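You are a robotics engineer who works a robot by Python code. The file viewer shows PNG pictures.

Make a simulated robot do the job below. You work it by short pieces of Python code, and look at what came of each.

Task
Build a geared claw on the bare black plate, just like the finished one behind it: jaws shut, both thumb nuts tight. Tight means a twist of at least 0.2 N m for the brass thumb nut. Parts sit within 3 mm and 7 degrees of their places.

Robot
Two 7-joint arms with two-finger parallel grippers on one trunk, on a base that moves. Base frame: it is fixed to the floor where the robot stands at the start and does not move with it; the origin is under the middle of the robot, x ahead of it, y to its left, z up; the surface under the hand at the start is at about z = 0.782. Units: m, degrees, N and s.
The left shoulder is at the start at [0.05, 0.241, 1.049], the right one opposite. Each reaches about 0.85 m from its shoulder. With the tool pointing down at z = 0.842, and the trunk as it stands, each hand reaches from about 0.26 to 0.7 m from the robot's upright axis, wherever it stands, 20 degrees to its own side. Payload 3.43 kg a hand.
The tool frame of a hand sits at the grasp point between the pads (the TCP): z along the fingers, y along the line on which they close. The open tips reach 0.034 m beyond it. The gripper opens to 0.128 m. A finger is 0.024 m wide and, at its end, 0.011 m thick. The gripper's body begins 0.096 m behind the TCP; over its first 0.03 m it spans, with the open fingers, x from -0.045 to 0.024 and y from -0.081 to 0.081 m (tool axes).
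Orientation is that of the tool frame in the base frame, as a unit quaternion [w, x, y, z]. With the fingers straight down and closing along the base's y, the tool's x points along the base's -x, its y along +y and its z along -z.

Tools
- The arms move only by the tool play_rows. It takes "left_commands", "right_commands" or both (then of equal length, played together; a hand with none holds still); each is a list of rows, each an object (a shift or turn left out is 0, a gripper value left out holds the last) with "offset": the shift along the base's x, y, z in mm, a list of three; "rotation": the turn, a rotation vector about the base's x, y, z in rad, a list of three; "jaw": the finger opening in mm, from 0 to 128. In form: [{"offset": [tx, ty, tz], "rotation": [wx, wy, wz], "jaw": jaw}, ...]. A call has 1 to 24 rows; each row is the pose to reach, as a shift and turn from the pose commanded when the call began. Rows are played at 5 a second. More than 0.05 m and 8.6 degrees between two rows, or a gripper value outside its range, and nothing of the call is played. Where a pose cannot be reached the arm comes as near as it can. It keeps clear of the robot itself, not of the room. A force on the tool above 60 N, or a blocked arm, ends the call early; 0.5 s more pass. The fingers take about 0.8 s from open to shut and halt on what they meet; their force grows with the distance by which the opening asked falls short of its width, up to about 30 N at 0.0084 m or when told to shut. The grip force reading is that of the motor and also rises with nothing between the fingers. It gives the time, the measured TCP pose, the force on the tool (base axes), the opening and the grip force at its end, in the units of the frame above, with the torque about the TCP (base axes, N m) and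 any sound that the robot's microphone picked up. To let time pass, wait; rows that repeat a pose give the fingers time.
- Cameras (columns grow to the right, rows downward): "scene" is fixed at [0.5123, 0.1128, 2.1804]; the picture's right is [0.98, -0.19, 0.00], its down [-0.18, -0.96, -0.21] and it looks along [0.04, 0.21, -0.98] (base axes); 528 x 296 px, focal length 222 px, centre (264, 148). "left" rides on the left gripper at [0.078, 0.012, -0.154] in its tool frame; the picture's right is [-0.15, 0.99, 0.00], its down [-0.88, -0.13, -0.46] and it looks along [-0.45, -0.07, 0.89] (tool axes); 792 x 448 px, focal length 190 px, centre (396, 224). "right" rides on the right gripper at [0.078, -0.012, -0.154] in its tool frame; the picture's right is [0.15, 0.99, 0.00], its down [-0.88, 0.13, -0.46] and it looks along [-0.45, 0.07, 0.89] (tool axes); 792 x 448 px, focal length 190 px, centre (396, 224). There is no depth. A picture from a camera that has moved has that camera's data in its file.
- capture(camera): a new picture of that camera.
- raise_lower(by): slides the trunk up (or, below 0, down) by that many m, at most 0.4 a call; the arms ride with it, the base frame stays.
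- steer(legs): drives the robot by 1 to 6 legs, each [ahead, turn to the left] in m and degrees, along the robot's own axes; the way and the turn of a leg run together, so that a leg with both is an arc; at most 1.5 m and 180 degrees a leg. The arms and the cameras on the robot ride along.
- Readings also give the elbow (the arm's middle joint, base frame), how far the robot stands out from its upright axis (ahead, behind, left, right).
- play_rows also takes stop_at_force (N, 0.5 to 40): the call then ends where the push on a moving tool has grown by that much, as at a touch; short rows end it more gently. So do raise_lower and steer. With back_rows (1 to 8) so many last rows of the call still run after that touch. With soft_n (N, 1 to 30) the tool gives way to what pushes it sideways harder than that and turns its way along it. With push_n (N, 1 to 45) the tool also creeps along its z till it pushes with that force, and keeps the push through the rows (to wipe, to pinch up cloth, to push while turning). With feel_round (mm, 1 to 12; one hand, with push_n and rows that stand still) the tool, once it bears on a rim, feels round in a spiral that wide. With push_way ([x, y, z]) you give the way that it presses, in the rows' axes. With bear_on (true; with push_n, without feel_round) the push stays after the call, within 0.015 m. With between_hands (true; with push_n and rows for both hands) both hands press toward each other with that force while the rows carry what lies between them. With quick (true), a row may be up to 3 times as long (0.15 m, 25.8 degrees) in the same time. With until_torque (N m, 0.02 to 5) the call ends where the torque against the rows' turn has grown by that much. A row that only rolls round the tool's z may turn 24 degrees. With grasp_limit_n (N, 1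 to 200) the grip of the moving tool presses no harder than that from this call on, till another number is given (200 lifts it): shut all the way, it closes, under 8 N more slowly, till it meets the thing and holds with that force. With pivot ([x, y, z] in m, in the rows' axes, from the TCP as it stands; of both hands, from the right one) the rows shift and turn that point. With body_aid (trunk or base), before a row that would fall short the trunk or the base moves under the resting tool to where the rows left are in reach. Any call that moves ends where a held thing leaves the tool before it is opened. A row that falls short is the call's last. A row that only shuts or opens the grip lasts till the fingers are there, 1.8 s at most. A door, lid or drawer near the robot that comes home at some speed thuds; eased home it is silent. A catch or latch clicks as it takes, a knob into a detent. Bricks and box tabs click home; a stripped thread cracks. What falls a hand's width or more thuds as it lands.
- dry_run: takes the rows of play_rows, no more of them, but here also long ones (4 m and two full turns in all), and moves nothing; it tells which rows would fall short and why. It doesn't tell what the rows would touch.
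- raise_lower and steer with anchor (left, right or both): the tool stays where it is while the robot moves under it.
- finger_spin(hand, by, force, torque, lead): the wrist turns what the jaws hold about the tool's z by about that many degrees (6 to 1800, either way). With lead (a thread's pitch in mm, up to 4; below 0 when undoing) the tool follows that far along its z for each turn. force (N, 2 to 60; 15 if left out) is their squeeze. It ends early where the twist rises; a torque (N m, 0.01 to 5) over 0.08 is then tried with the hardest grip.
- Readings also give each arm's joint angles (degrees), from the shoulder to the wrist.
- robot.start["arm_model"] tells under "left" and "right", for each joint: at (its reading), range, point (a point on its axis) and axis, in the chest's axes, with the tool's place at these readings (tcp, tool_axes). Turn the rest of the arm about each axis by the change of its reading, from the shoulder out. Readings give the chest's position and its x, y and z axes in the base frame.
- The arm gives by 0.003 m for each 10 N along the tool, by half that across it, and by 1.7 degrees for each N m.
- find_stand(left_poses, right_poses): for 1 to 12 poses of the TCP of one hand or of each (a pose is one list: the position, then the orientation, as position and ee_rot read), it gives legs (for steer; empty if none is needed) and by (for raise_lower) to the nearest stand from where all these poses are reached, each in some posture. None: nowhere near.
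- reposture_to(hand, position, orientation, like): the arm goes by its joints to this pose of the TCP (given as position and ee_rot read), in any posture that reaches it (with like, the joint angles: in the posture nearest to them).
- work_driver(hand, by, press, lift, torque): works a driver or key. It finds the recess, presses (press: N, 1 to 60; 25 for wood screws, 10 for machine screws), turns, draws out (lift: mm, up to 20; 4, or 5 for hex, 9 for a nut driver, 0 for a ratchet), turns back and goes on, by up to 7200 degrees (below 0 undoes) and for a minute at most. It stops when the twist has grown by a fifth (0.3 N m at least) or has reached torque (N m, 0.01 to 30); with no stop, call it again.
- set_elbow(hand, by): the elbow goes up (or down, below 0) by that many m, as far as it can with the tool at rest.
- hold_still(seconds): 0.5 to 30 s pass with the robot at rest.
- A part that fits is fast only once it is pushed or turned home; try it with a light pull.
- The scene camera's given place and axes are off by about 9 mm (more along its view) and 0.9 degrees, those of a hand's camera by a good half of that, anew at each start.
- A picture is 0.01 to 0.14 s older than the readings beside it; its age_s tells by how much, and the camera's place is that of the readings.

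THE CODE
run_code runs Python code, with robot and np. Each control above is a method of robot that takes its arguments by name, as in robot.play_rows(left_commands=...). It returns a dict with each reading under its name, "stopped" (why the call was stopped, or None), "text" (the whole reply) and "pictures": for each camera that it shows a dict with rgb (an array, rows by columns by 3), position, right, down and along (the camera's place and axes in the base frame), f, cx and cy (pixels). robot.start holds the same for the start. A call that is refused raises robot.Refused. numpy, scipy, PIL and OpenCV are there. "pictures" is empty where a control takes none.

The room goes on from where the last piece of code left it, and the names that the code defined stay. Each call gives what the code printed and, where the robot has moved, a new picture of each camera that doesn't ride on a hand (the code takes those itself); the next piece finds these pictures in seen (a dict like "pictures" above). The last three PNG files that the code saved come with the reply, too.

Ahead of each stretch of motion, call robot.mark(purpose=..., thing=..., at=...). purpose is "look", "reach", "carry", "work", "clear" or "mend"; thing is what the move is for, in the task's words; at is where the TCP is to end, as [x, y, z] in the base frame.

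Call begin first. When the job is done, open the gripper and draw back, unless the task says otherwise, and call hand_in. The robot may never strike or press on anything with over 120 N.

Request:
begin()

```text
The code runs in /workdir/runs/start0.
t: 0.0
left_position: [0.3446, 0.1447, 1.0779]
left_ee_rot: [0.0, 0.0, 1.0, 0.0]
left_ft_force: [-0.9, -0.9, 0.2]
left_torque: [-0.03, 0.01, -0.04]
left_gripper_width: 0.1278
left_gripper_force: 0.1
left_joint angles: [117.6, 35.1, -71.7, 103.8, 123.1, -115.2, 80.1]
left_elbow: [0.2816, 0.4037, 1.1796]
right_position: [0.4215, -0.1304, 0.9808]
right_ee_rot: [0.0, 0.0, 1.0, 0.0]
right_ft_force: [-0.7, 0.4, -0.1]
right_torque: [0.0, 0.01, -0.01]
right_gripper_width: 0.1281
right_gripper_force: 0.1
right_joint angles: [96.0, 30.7, -66.3, 100.3, -79.2, 115.2, -106.8]
right_elbow: [0.3226, -0.3854, 1.0858]
trunk travel left (down, up): [-0.22, 0.181]
robot x, y, heading: [0.0004, -0.0038, 0.1]
stands out: [0.466, 0.28, 0.47, 0.452]
chest position: [0.0002, 0.0009, 1.0495]
chest axes: [[1.0, 0.0, 0.0], [0.0, 1.0, 0.0], [0.0, 0.0, 1.0]]
at 0 s; pictures: scene
```

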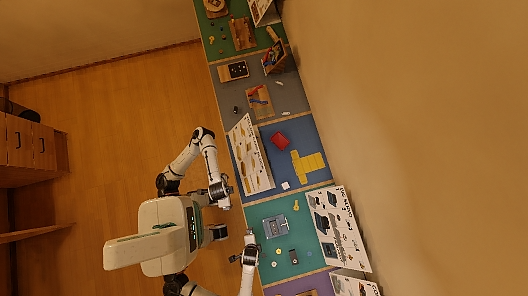

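```python
from PIL import Image
import json
print(robot.start.keys())
print(robot.start['arm_model'])
P={}
for c in ['scene','left','right']:
    r=robot.capture(camera=c)
    p=r['pictures'][c]; P[c]=p
    print(c,{k:v for k,v in p.items() if k!='rgb'})
im=Image.fromarray(P['scene']['rgb']).crop((200,150,400,296)).resize((1400,1022),Image.LANCZOS); im.save('s.png')
Image.fromarray(P['left']['rgb']).resize((1584,896),Image.LANCZOS).save('l.png')
Image.fromarray(P['right']['rgb']).resize((1584,896),Image.LANCZOS).save('r.png')
```

```text
dict_keys(['stopped', 'text', 't', 'left_position', 'left_ee_rot', 'left_ft_force', 'left_torque', 'left_gripper_width', 'left_gripper_force', 'left_joint angles', 'left_elbow', 'right_position', 'right_ee_rot', 'right_ft_force', 'right_torque', 'right_gripper_width', 'right_gripper_force', 'right_joint angles', 'right_elbow', 'trunk travel left (down, up)', 'robot x, y, heading', 'stands out', 'chest position', 'chest axes', 'pictures', 'arm_model'])
{'left': {'at': [117.57, 35.07, -71.68, 103.82, 123.14, -115.17, 80.14], 'range': [[-66.0, 170.0], [-23.0, 147.0], [-147.0, 147.0], [2.0, 144.0], [-164.0, 164.0], [-115.0, 115.0], [-172.0, 172.0]], 'point': [[0.05, 0.1768, 0.0], [0.05, 0.2412, 0.0], [0.1175, 0.2946, 0.0352], [0.2817, 0.4037, 0.1281], [0.3122, 0.3256, 0.1788], [0.3439, 0.1437, 0.2655], [0.3439, 0.1437, 0.2105]], 'axis': [[0.0, -1.0, 0.0], [-0.4629, 0.0, 0.8864], [-0.7255, -0.5746, -0.3788], [0.5995, -0.2573, -0.7579], [-0.155, 0.8917, -0.4253], [-0.9852, -0.1712, 0.0001], [0.0001, 0.0001, 1.0]], 'slides': [False, False, False, False, False, False, False], 'tcp': [0.3438, 0.1437, 0.0295], 'tool_axes': [[-1.0, 0.0001, 0.0001], [0.0001, 1.0, -0.0001], [-0.0001, -0.0001, -1.0]]}, 'right': {'at': [96.01, 30.65, -66.29, 100.31, -79.21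, 115.16, -106.83], 'range': [[-66.0, 170.0], [-23.0, 147.0], [-147.0, 147.0], [2.0, 144.0], [-164.0, 164.0], [-115.0, 115.0], [-172.0, 172.0]], 'point': [[0.05, -0.1767, 0.0], [0.05, -0.2411, 0.0], [0.1296, -0.2886, 0.0084], [0.3237, -0.3835, 0.0369], [0.3672, -0.3075, 0.0811], [0.4206, -0.1308, 0.1679], [0.4206, -0.1308, 0.1129]], 'axis': [[0.0, -1.0, 0.0], [0.1048, 0.0, -0.9945], [0.8555, -0.5099, 0.0901], [-0.2998, -0.3459, 0.8891], [0.2622, 0.8662, 0.4253], [-0.9572, 0.2895, 0.0005], [-0.0004, 0.0003, -1.0]], 'slides': [False, False, False, False, False, False, False], 'tcp': [0.4206, -0.1307, -0.0681], 'tool_axes': [[-1.0, -0.0001, 0.0004], [-0.0001, 1.0, 0.0003], [-0.0004, 0.0003, -1.0]]}}
scene {'position': array([0.5123, 0.1128, 2.1804]), 'right': array([ 0.9822, -0.1877,  0.    ]), 'down': array([-0.1834, -0.9598, -0.2124]), 'along': array([ 0.0399,  0.2086, -0.9772]), 'f': 222.4, 'cx': 264.0, 'cy': 148.0, 'age_s': 0.041}
left {'position': array([0.2659, 0.1551, 1.232 ]), 'right': array([ 1.461e-01,  9.893e-01, -5.000e-04]), 'down': array([ 0.8806, -0.1298,  0.4559]), 'along': array([ 0.4509, -0.067 , -0.8901]), 'f': 190.1, 'cx': 396.0, 'cy': 224.0, 'age_s': 0.039}
right {'position': array([ 0.3431, -0.1424,  1.1363]), 'right': array([-1.467e-01,  9.892e-01, -4.000e-04]), 'down': array([0.8808, 0.1308, 0.455 ]), 'along': array([ 0.45  ,  0.0665, -0.8905]), 'f': 190.1, 'cx': 396.0, 'cy': 224.0, 'age_s': 0.041}
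at 0 s; pictures: s.png, l.png, r.png
```

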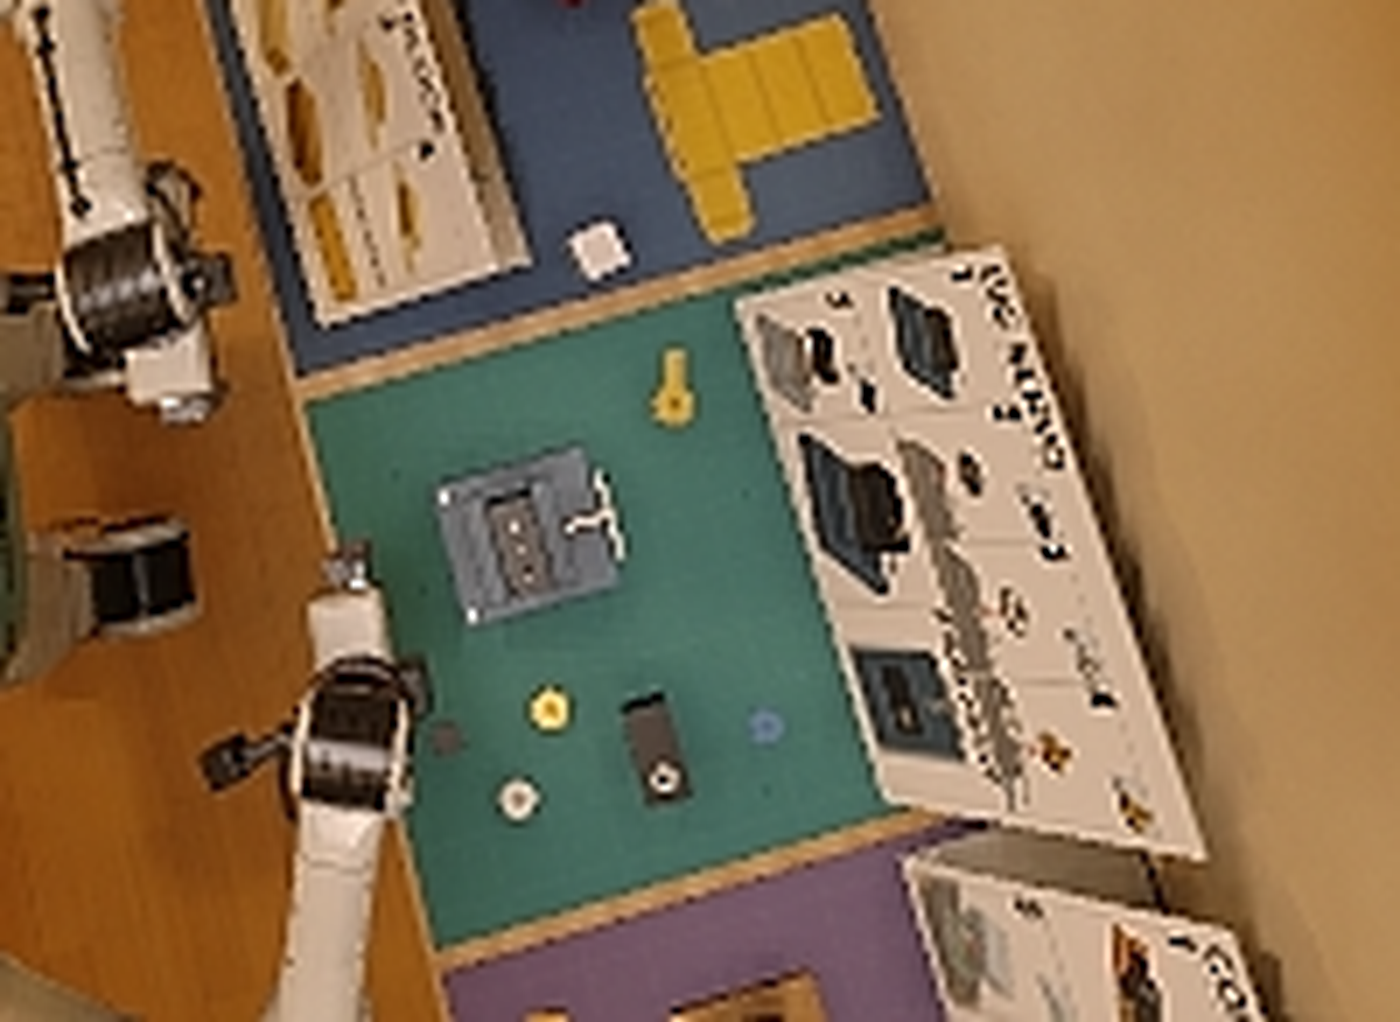

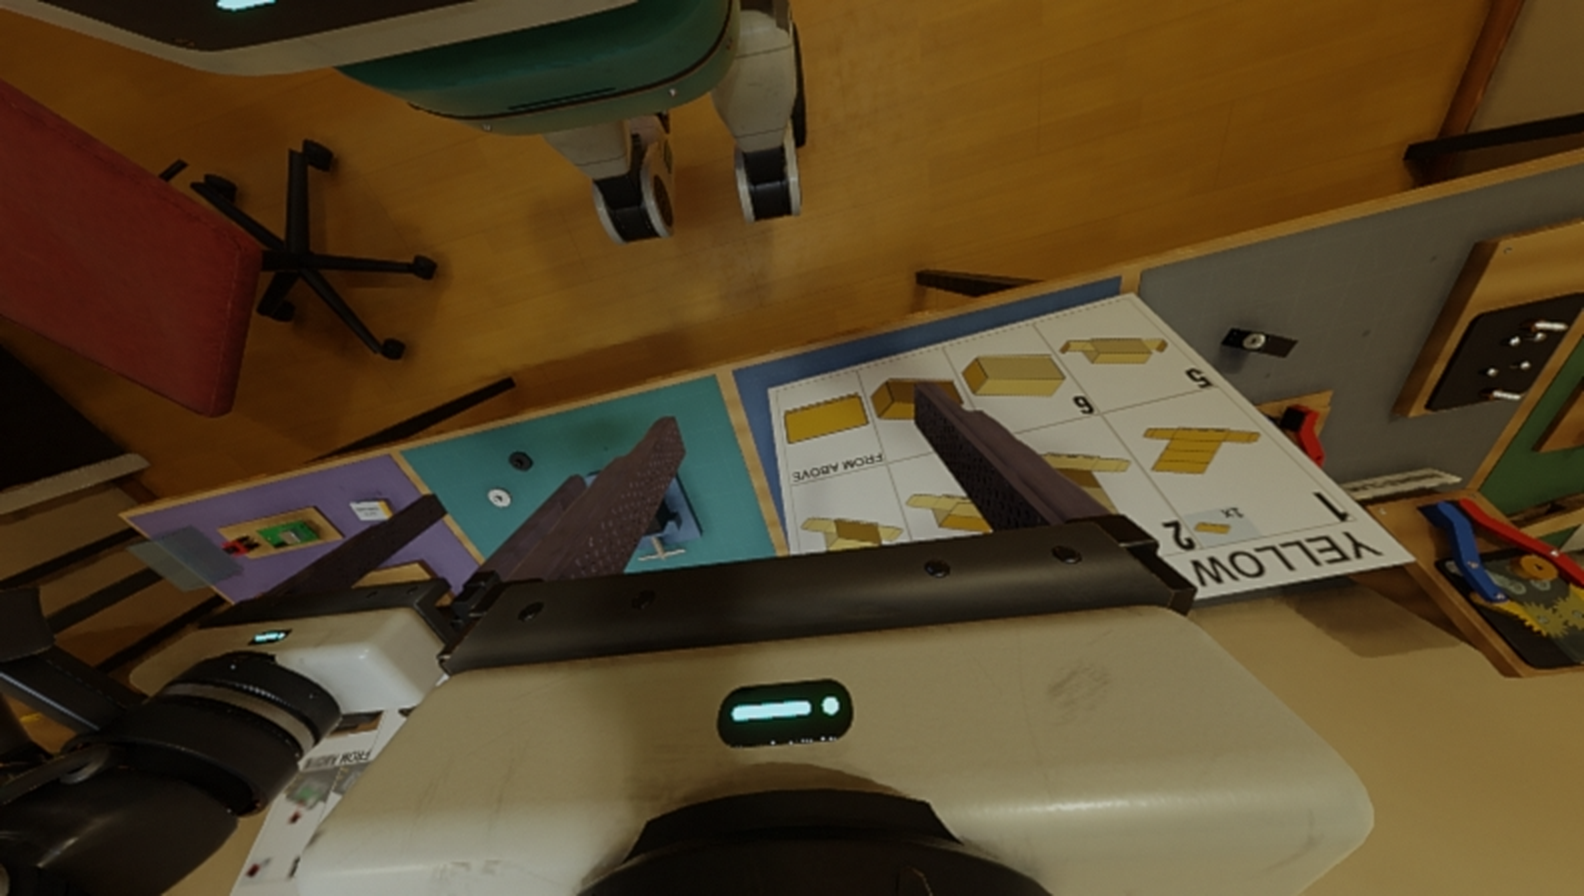

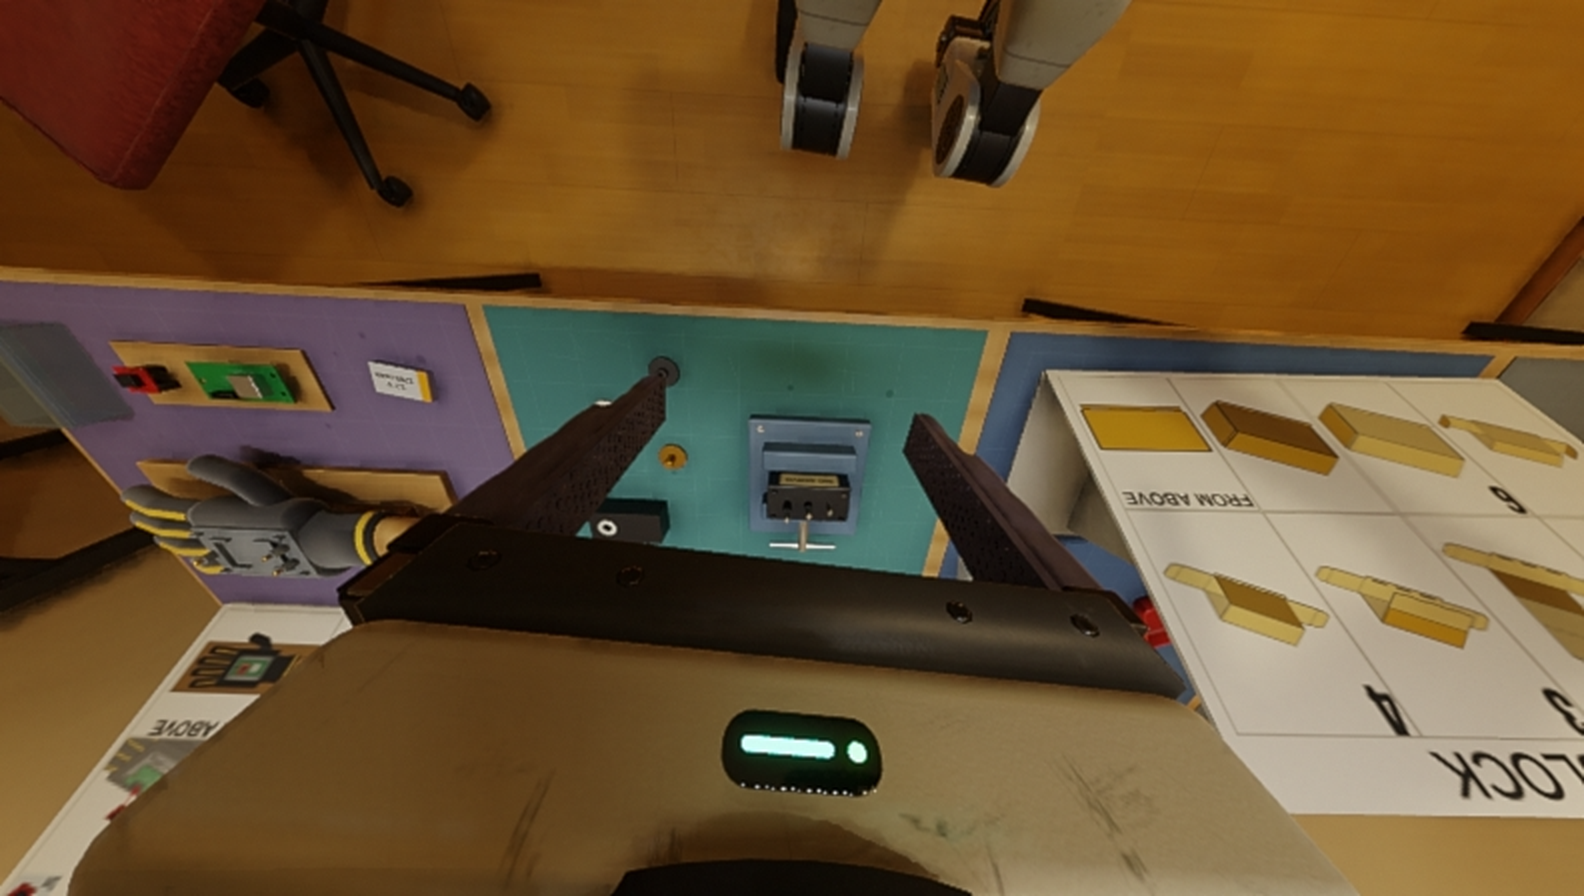

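```python
def ray(p,u,v):
    d=p['along']+p['right']*(u-p['cx'])/p['f']+p['down']*(v-p['cy'])/p['f']
    return d/np.linalg.norm(d)
def onz(p,u,v,z):
    d=ray(p,u,v); return p['position']+d*(z-p['position'][2])/d[2]
def proj(p,X):
    d=np.asarray(X)-p['position']; z=d@p['along']
    return np.stack([p['cx']+p['f']*(d@p['right'])/z,p['cy']+p['f']*(d@p['down'])/z],-1)
def crop(p,box,s,name,gain=1.0):
    a=np.clip(p['rgb'].astype(float)*gain,0,255).astype(np.uint8)
    Image.fromarray(a).crop(box).resize((int((box[2]-box[0])*s),int((box[3]-box[1])*s)),Image.BICUBIC).save(name)
crop(P['scene'],(195,20,325,140),10,'s.png',1.4)
crop(P['left'],(560,60,792,360),4,'l.png',1.7)
for uv in [(237,70),(235,110),(258,100),(272,60),(279,83),(285,113),(210,66),(226,132),(292,45),(310,112)]:
    print(uv,onz(P['scene'],*uv,0.782))
```

```text
(237, 70) [0.4890323  0.99271117 0.782     ]
(235, 110) [0.4278256  0.70293436 0.782     ]
(258, 100) [0.59185432 0.74463805 0.782     ]
(272, 60) [0.74370674 1.02344035 0.782     ]
(279, 83) [0.75640976 0.8408752  0.782     ]
(285, 113) [0.7516054  0.61943286 0.782     ]
(210, 66) [0.30856017 1.05875637 0.782     ]
(226, 132) [0.34551346 0.56306059 0.782     ]
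(292, 45) [0.90770822 1.11443182 0.782     ]
(310, 112) [0.91683113 0.59505224 0.782     ]
at 0 s; pictures: s.png, l.png
```

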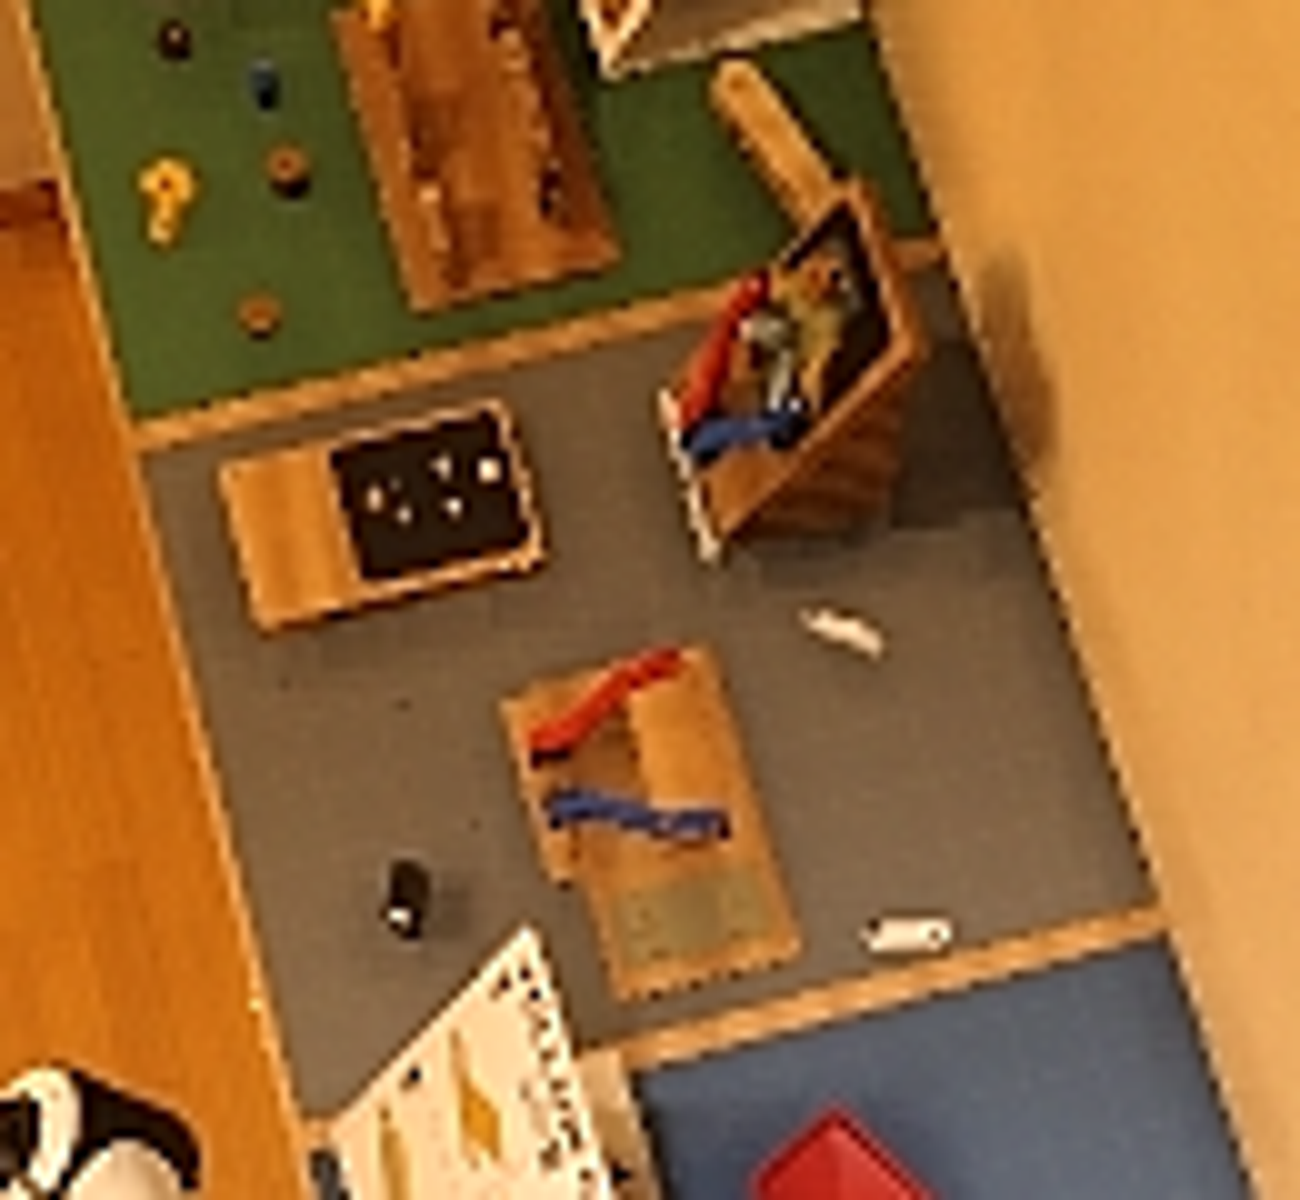

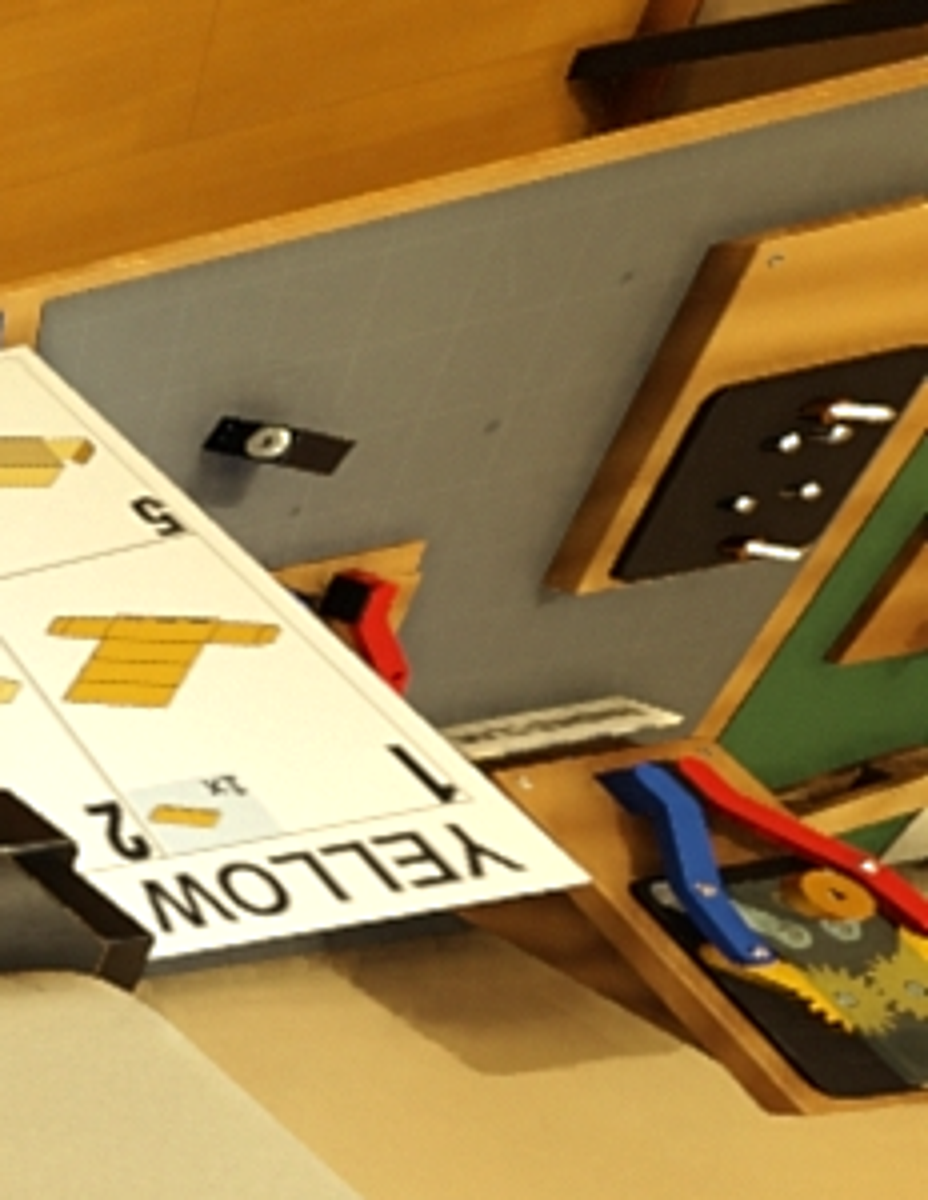

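```python
def cap(c,n=1):
    acc=0
    for i in range(n):
        p=robot.capture(camera=c)['pictures'][c]; acc=acc+p['rgb'].astype(float)
    p=dict(p); p['rgb']=(acc/n).round().astype(np.uint8); return p
S0=cap('scene',6)
crop(S0,(180,0,310,80),10,'s.png',1.5)
crop(S0,(0,0,528,296),3,'s2.png',1.4)
R0=cap('right',4)
crop(R0,(240,140,500,300),6,'r.png',1.5)
```

```text
at 0 s; pictures: s.png, s2.png, r.png
```

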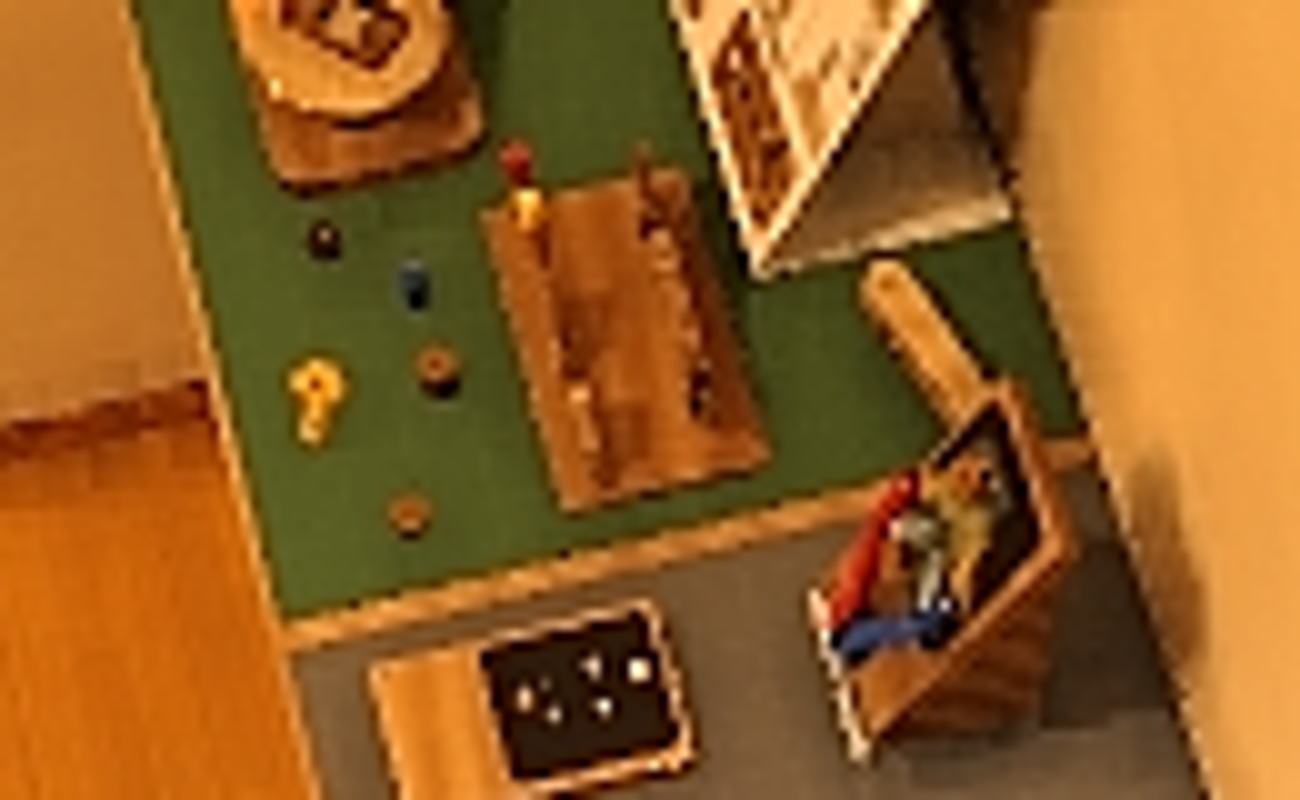

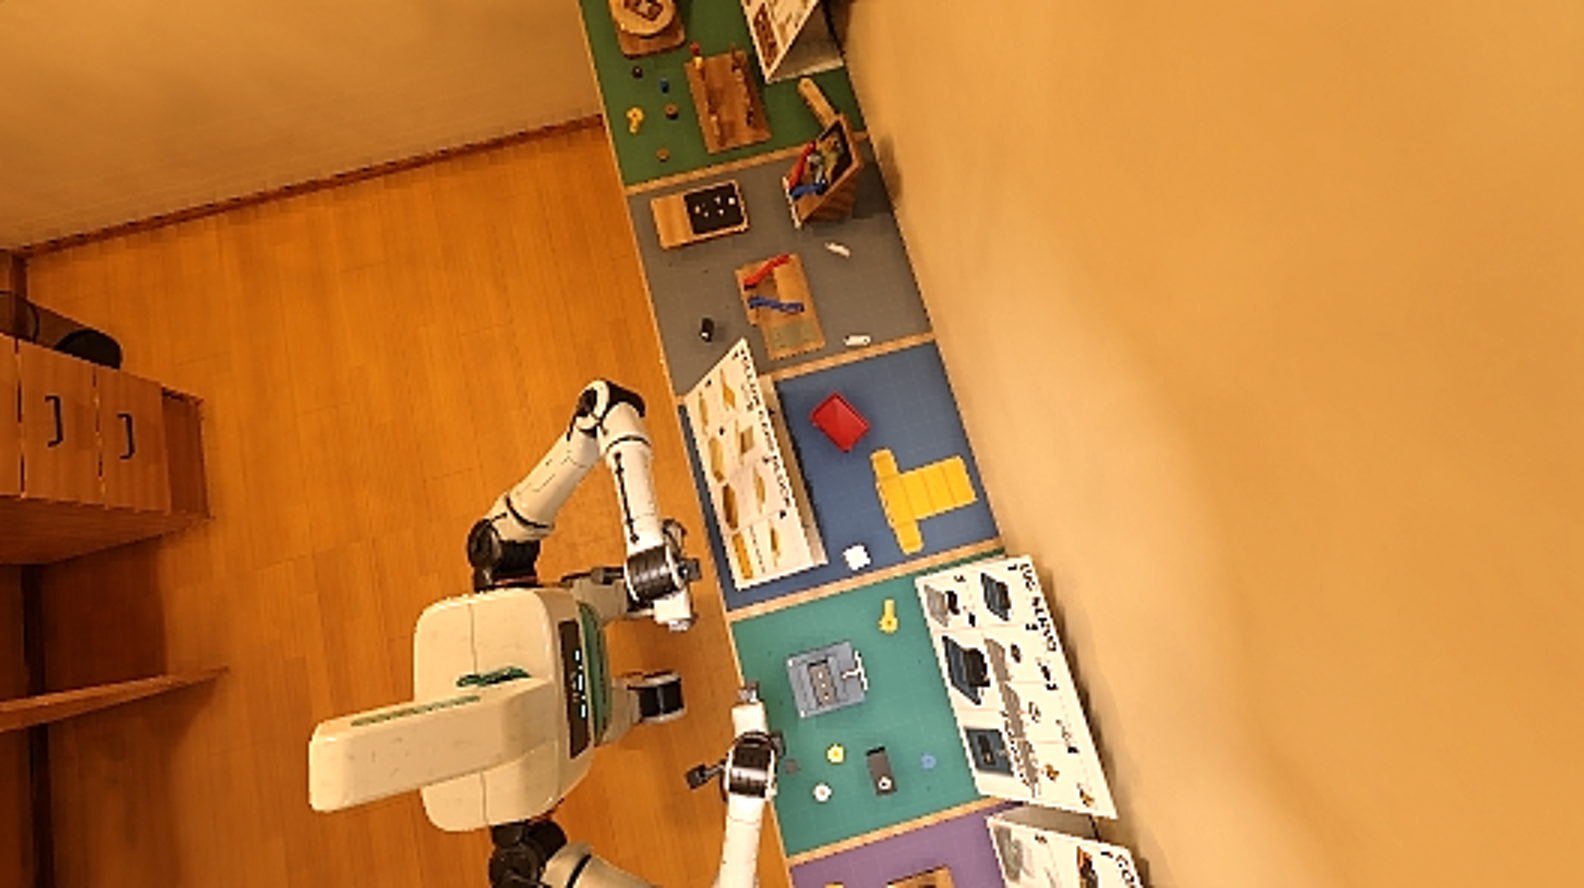

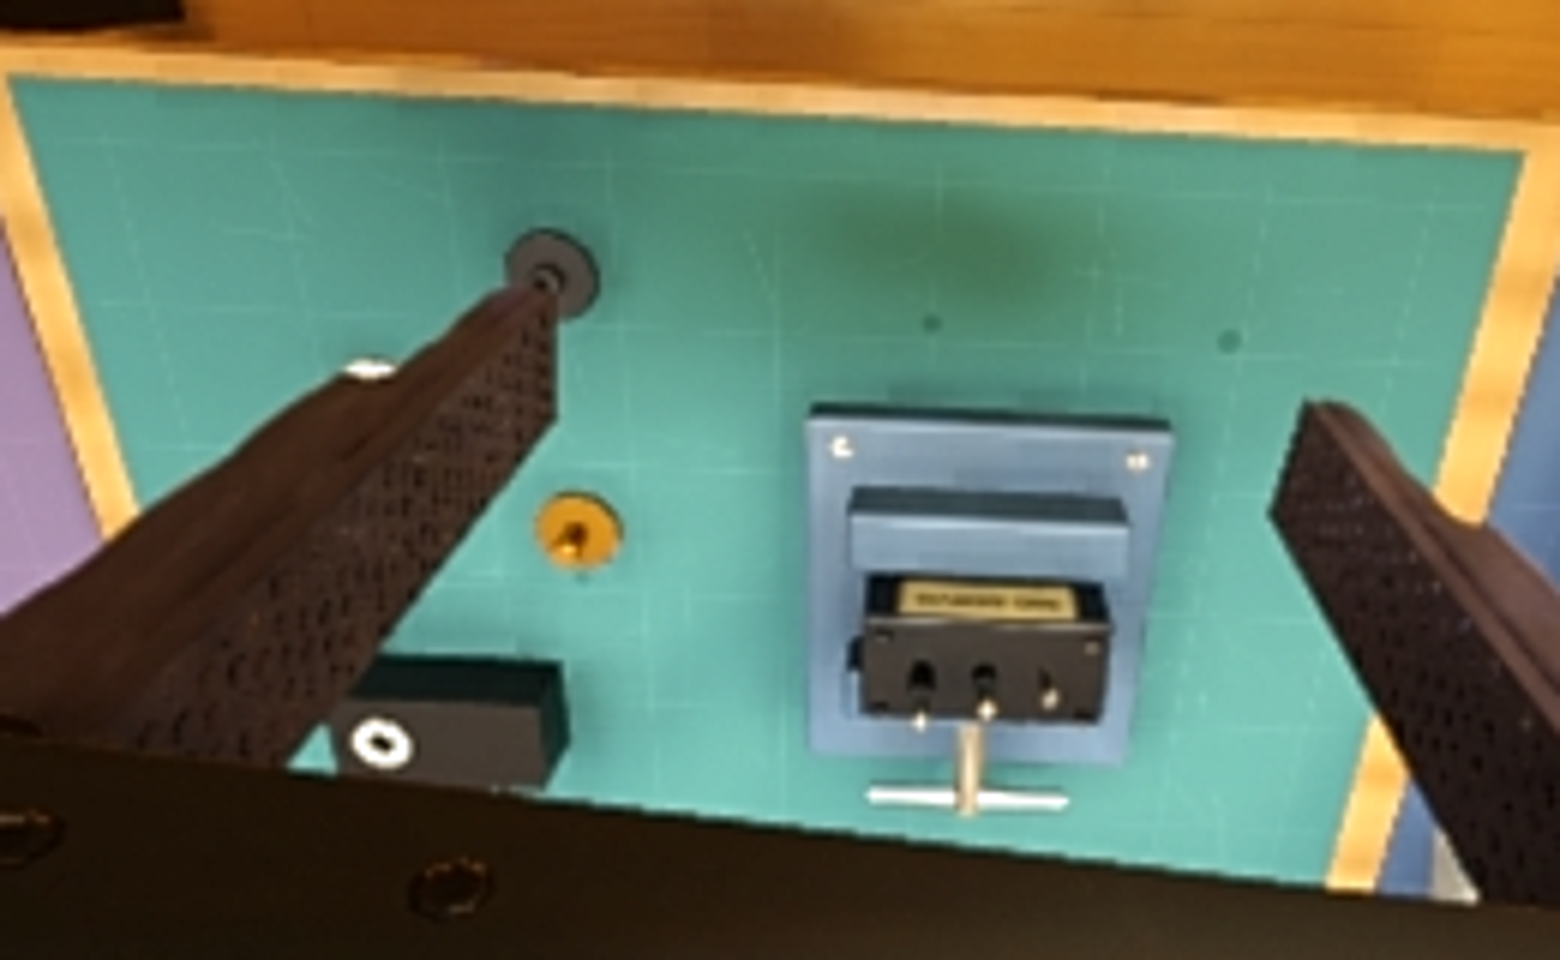

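```python
for n,uv,z in [('edge',(193,0),.782),('edge',(208,64),.782),('edge',(242,207),.782),('edge',(262,288),.782),('back',(280,0),.782),('back',(333,180),.782),
 ('wall',(200,42),0),('wall',(5,86),0),('cab',(68,172),0),('cab',(66,133),0),('shelf',(76,223),0),
 ('gearA',(211.7,38.4),.786),('nut?',(220.9,51.5),.79),('b',(223.8,36.5),.8),('horn',(296.4,207.6),.786),('sign',(248,113),.98),('sign',(275,188),.98),('sign',(228,133),.79),('sign',(246,196),.79)]:
    print(n,uv,onz(S0,*uv,z).round(3))
L0=cap('left',4)
def tri(obs):
    A=np.zeros((3,3));b=np.zeros(3)
    for p,u,v in obs:
        d=ray(p,u,v);M=np.eye(3)-np.outer(d,d);A+=M;b+=M@p['position']
    X=np.linalg.solve(A,b)
    return X,[np.round(proj(p,X)-[u,v],1) for p,u,v in obs]
print('signtop',tri([(S0,247.7,112.6),(L0,707.3,280.5)]))
print('platecorner',tri([(S0,231,78),(L0,714,204.5)]))
for n,uv,z in [('chairwheel',(212,133),0.03),('chairwheel',(196,174),0.03),('leg',(460,138),0),('leg',(256,191),0),('wheel',(318,118),0.08),('wheel',(385,108),0.08),('leg',(704,75),0)]:
    print(n,uv,onz(L0,*uv,z).round(3))
crop(L0,(680,230,792,350),10,'l.png',1.8)
crop(S0,(280,190,310,220),25,'s.png',1.3)
crop(S0,(200,25,230,55),25,'s2.png',1.3)
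```

```text
edge (193, 0) [0.259 1.631 0.782]
edge (208, 64) [0.297 1.077 0.782]
edge (242, 207) [0.369 0.076 0.782]
edge (262, 288) [ 0.406 -0.383  0.782]
back (280, 0) [0.901 1.508 0.782]
back (333, 180) [0.954 0.13  0.782]
wall (200, 42) [0.126 1.905 0.   ]
wall (5, 86) [-1.988  1.763  0.   ]
cab (68, 172) [-1.331  0.702  0.   ]
cab (66, 133) [-1.349  1.11   0.   ]
shelf (76, 223) [-1.259  0.203  0.   ]
gearA (211.7, 38.4) [0.351 1.273 0.786]
nut? (220.9, 51.5) [0.401 1.152 0.79 ]
b (223.8, 36.5) [0.44 1.26 0.8 ]
horn (296.4, 207.6) [0.693 0.01  0.786]
sign (248, 113) [0.51  0.587 0.98 ]
sign (275, 188) [0.578 0.144 0.98 ]
sign (228, 133) [0.358 0.551 0.79 ]
sign (246, 196) [0.405 0.135 0.79 ]
signtop (array([0.51450611, 0.56424651, 1.03196623]), [array([1.2, 0.7]), array([ 7.9, -2.5])])
platecorner (array([0.48363882, 0.86499083, 0.84849047]), [array([7.2, 3.8]), array([ 38.1, -17. ])])
chairwheel (212, 133) [ 0.144 -0.889  0.03 ]
chairwheel (196, 174) [ 0.344 -1.123  0.03 ]
leg (460, 138) [0.38 0.52 0.  ]
leg (256, 191) [ 0.508 -0.828  0.   ]
wheel (318, 118) [ 0.165 -0.248  0.08 ]
wheel (385, 108) [0.172 0.111 0.08 ]
leg (704, 75) [0.263 1.771 0.   ]
at 0 s; pictures: l.png, s.png, s2.png
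```

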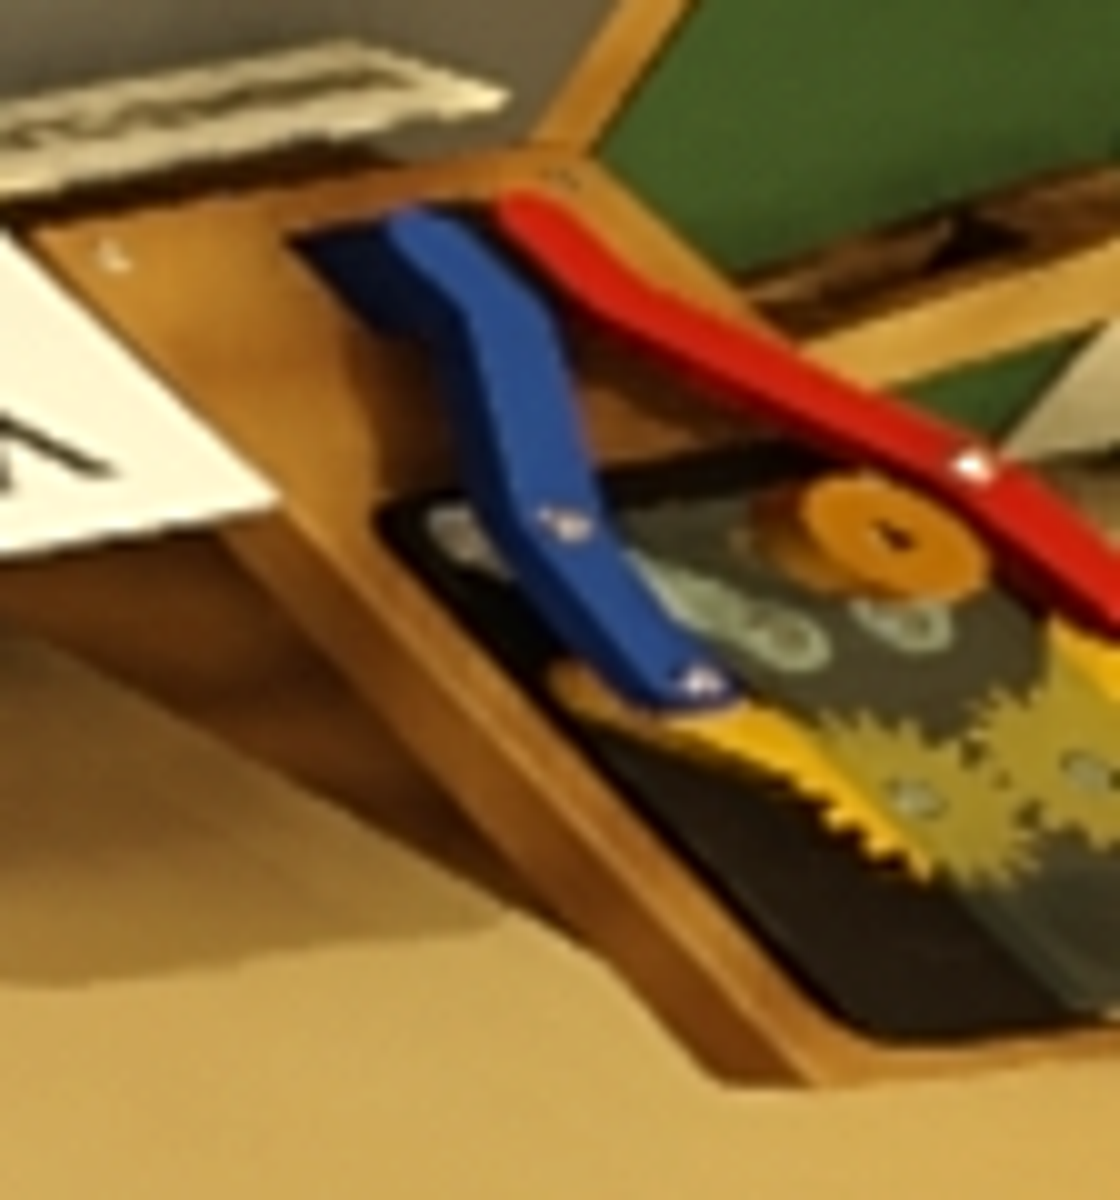

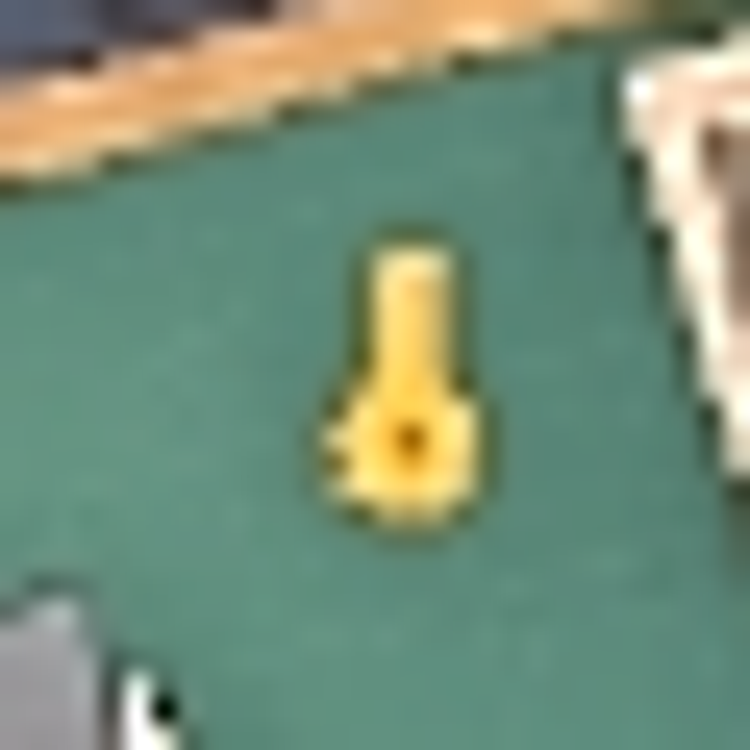

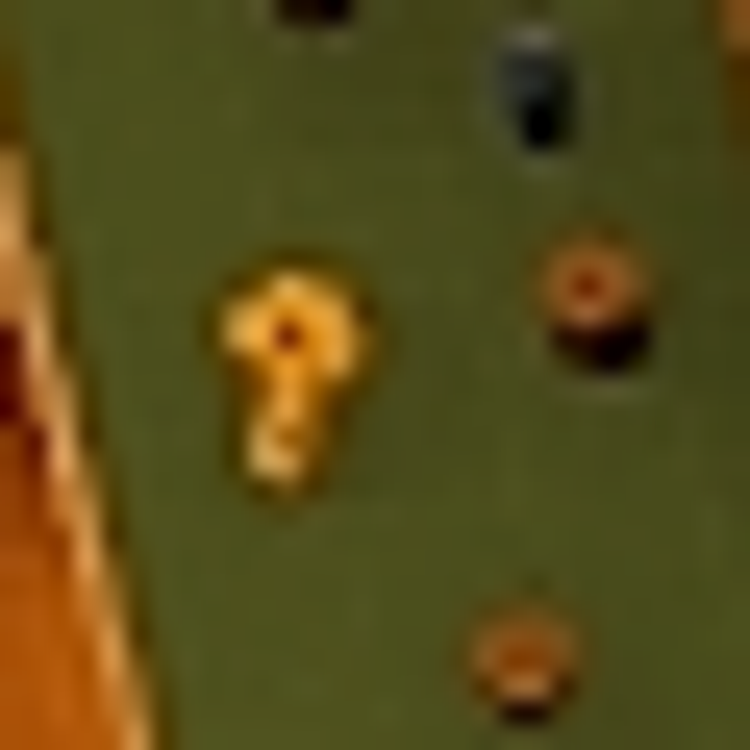

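```python
from scipy.spatial.transform import Rotation as Rot
from scipy.interpolate import CubicSpline, PchipInterpolator
import cv2, pickle
def Rh(h):  # tool down, tool x at heading h (deg)
    c,s=np.cos(np.radians(h)),np.sin(np.radians(h))
    return np.array([[c,s,0],[s,-c,0],[0,0,-1.]])
def q2R(q): return Rot.from_quat([q[1],q[2],q[3],q[0]]).as_matrix()
def R2q(R):
    q=Rot.from_matrix(R).as_quat(); return [q[3],q[0],q[1],q[2]]
def pose(p,h): return [float(x) for x in list(p)+R2q(Rh(h))]
r=robot.capture(camera='right'); print(r['text']); print(r.keys())
for h in (79,-101):
    print(robot.find_stand(right_poses=[pose([0.70,0.04,0.817],h),pose([0.70,0.04,0.90],h)]))
crop(S0,(220,105,290,200),12,'s.png',1.2)
crop(L0,(370,130,730,310),4,'l.png',1.7)
crop(R0,(470,160,792,448),4,'r.png',1.4)
```

```text
taken
dict_keys(['stopped', 'text', 'taken', 'pictures'])
{'stopped': None, 'text': 'legs: [[0.0, 18.4], [0.2372, 0.0], [0.0, -18.4]]\nby: 0.0', 'legs': [[0.0, 18.4], [0.2372, 0.0], [0.0, -18.4]], 'by': 0.0, 'pictures': {}}
{'stopped': None, 'text': 'legs: [[0.0, 18.4], [0.2372, 0.0], [0.0, -18.4]]\nby: 0.0', 'legs': [[0.0, 18.4], [0.2372, 0.0], [0.0, -18.4]], 'by': 0.0, 'pictures': {}}
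at 0 s; pictures: scene, s.png, l.png, r.png
```

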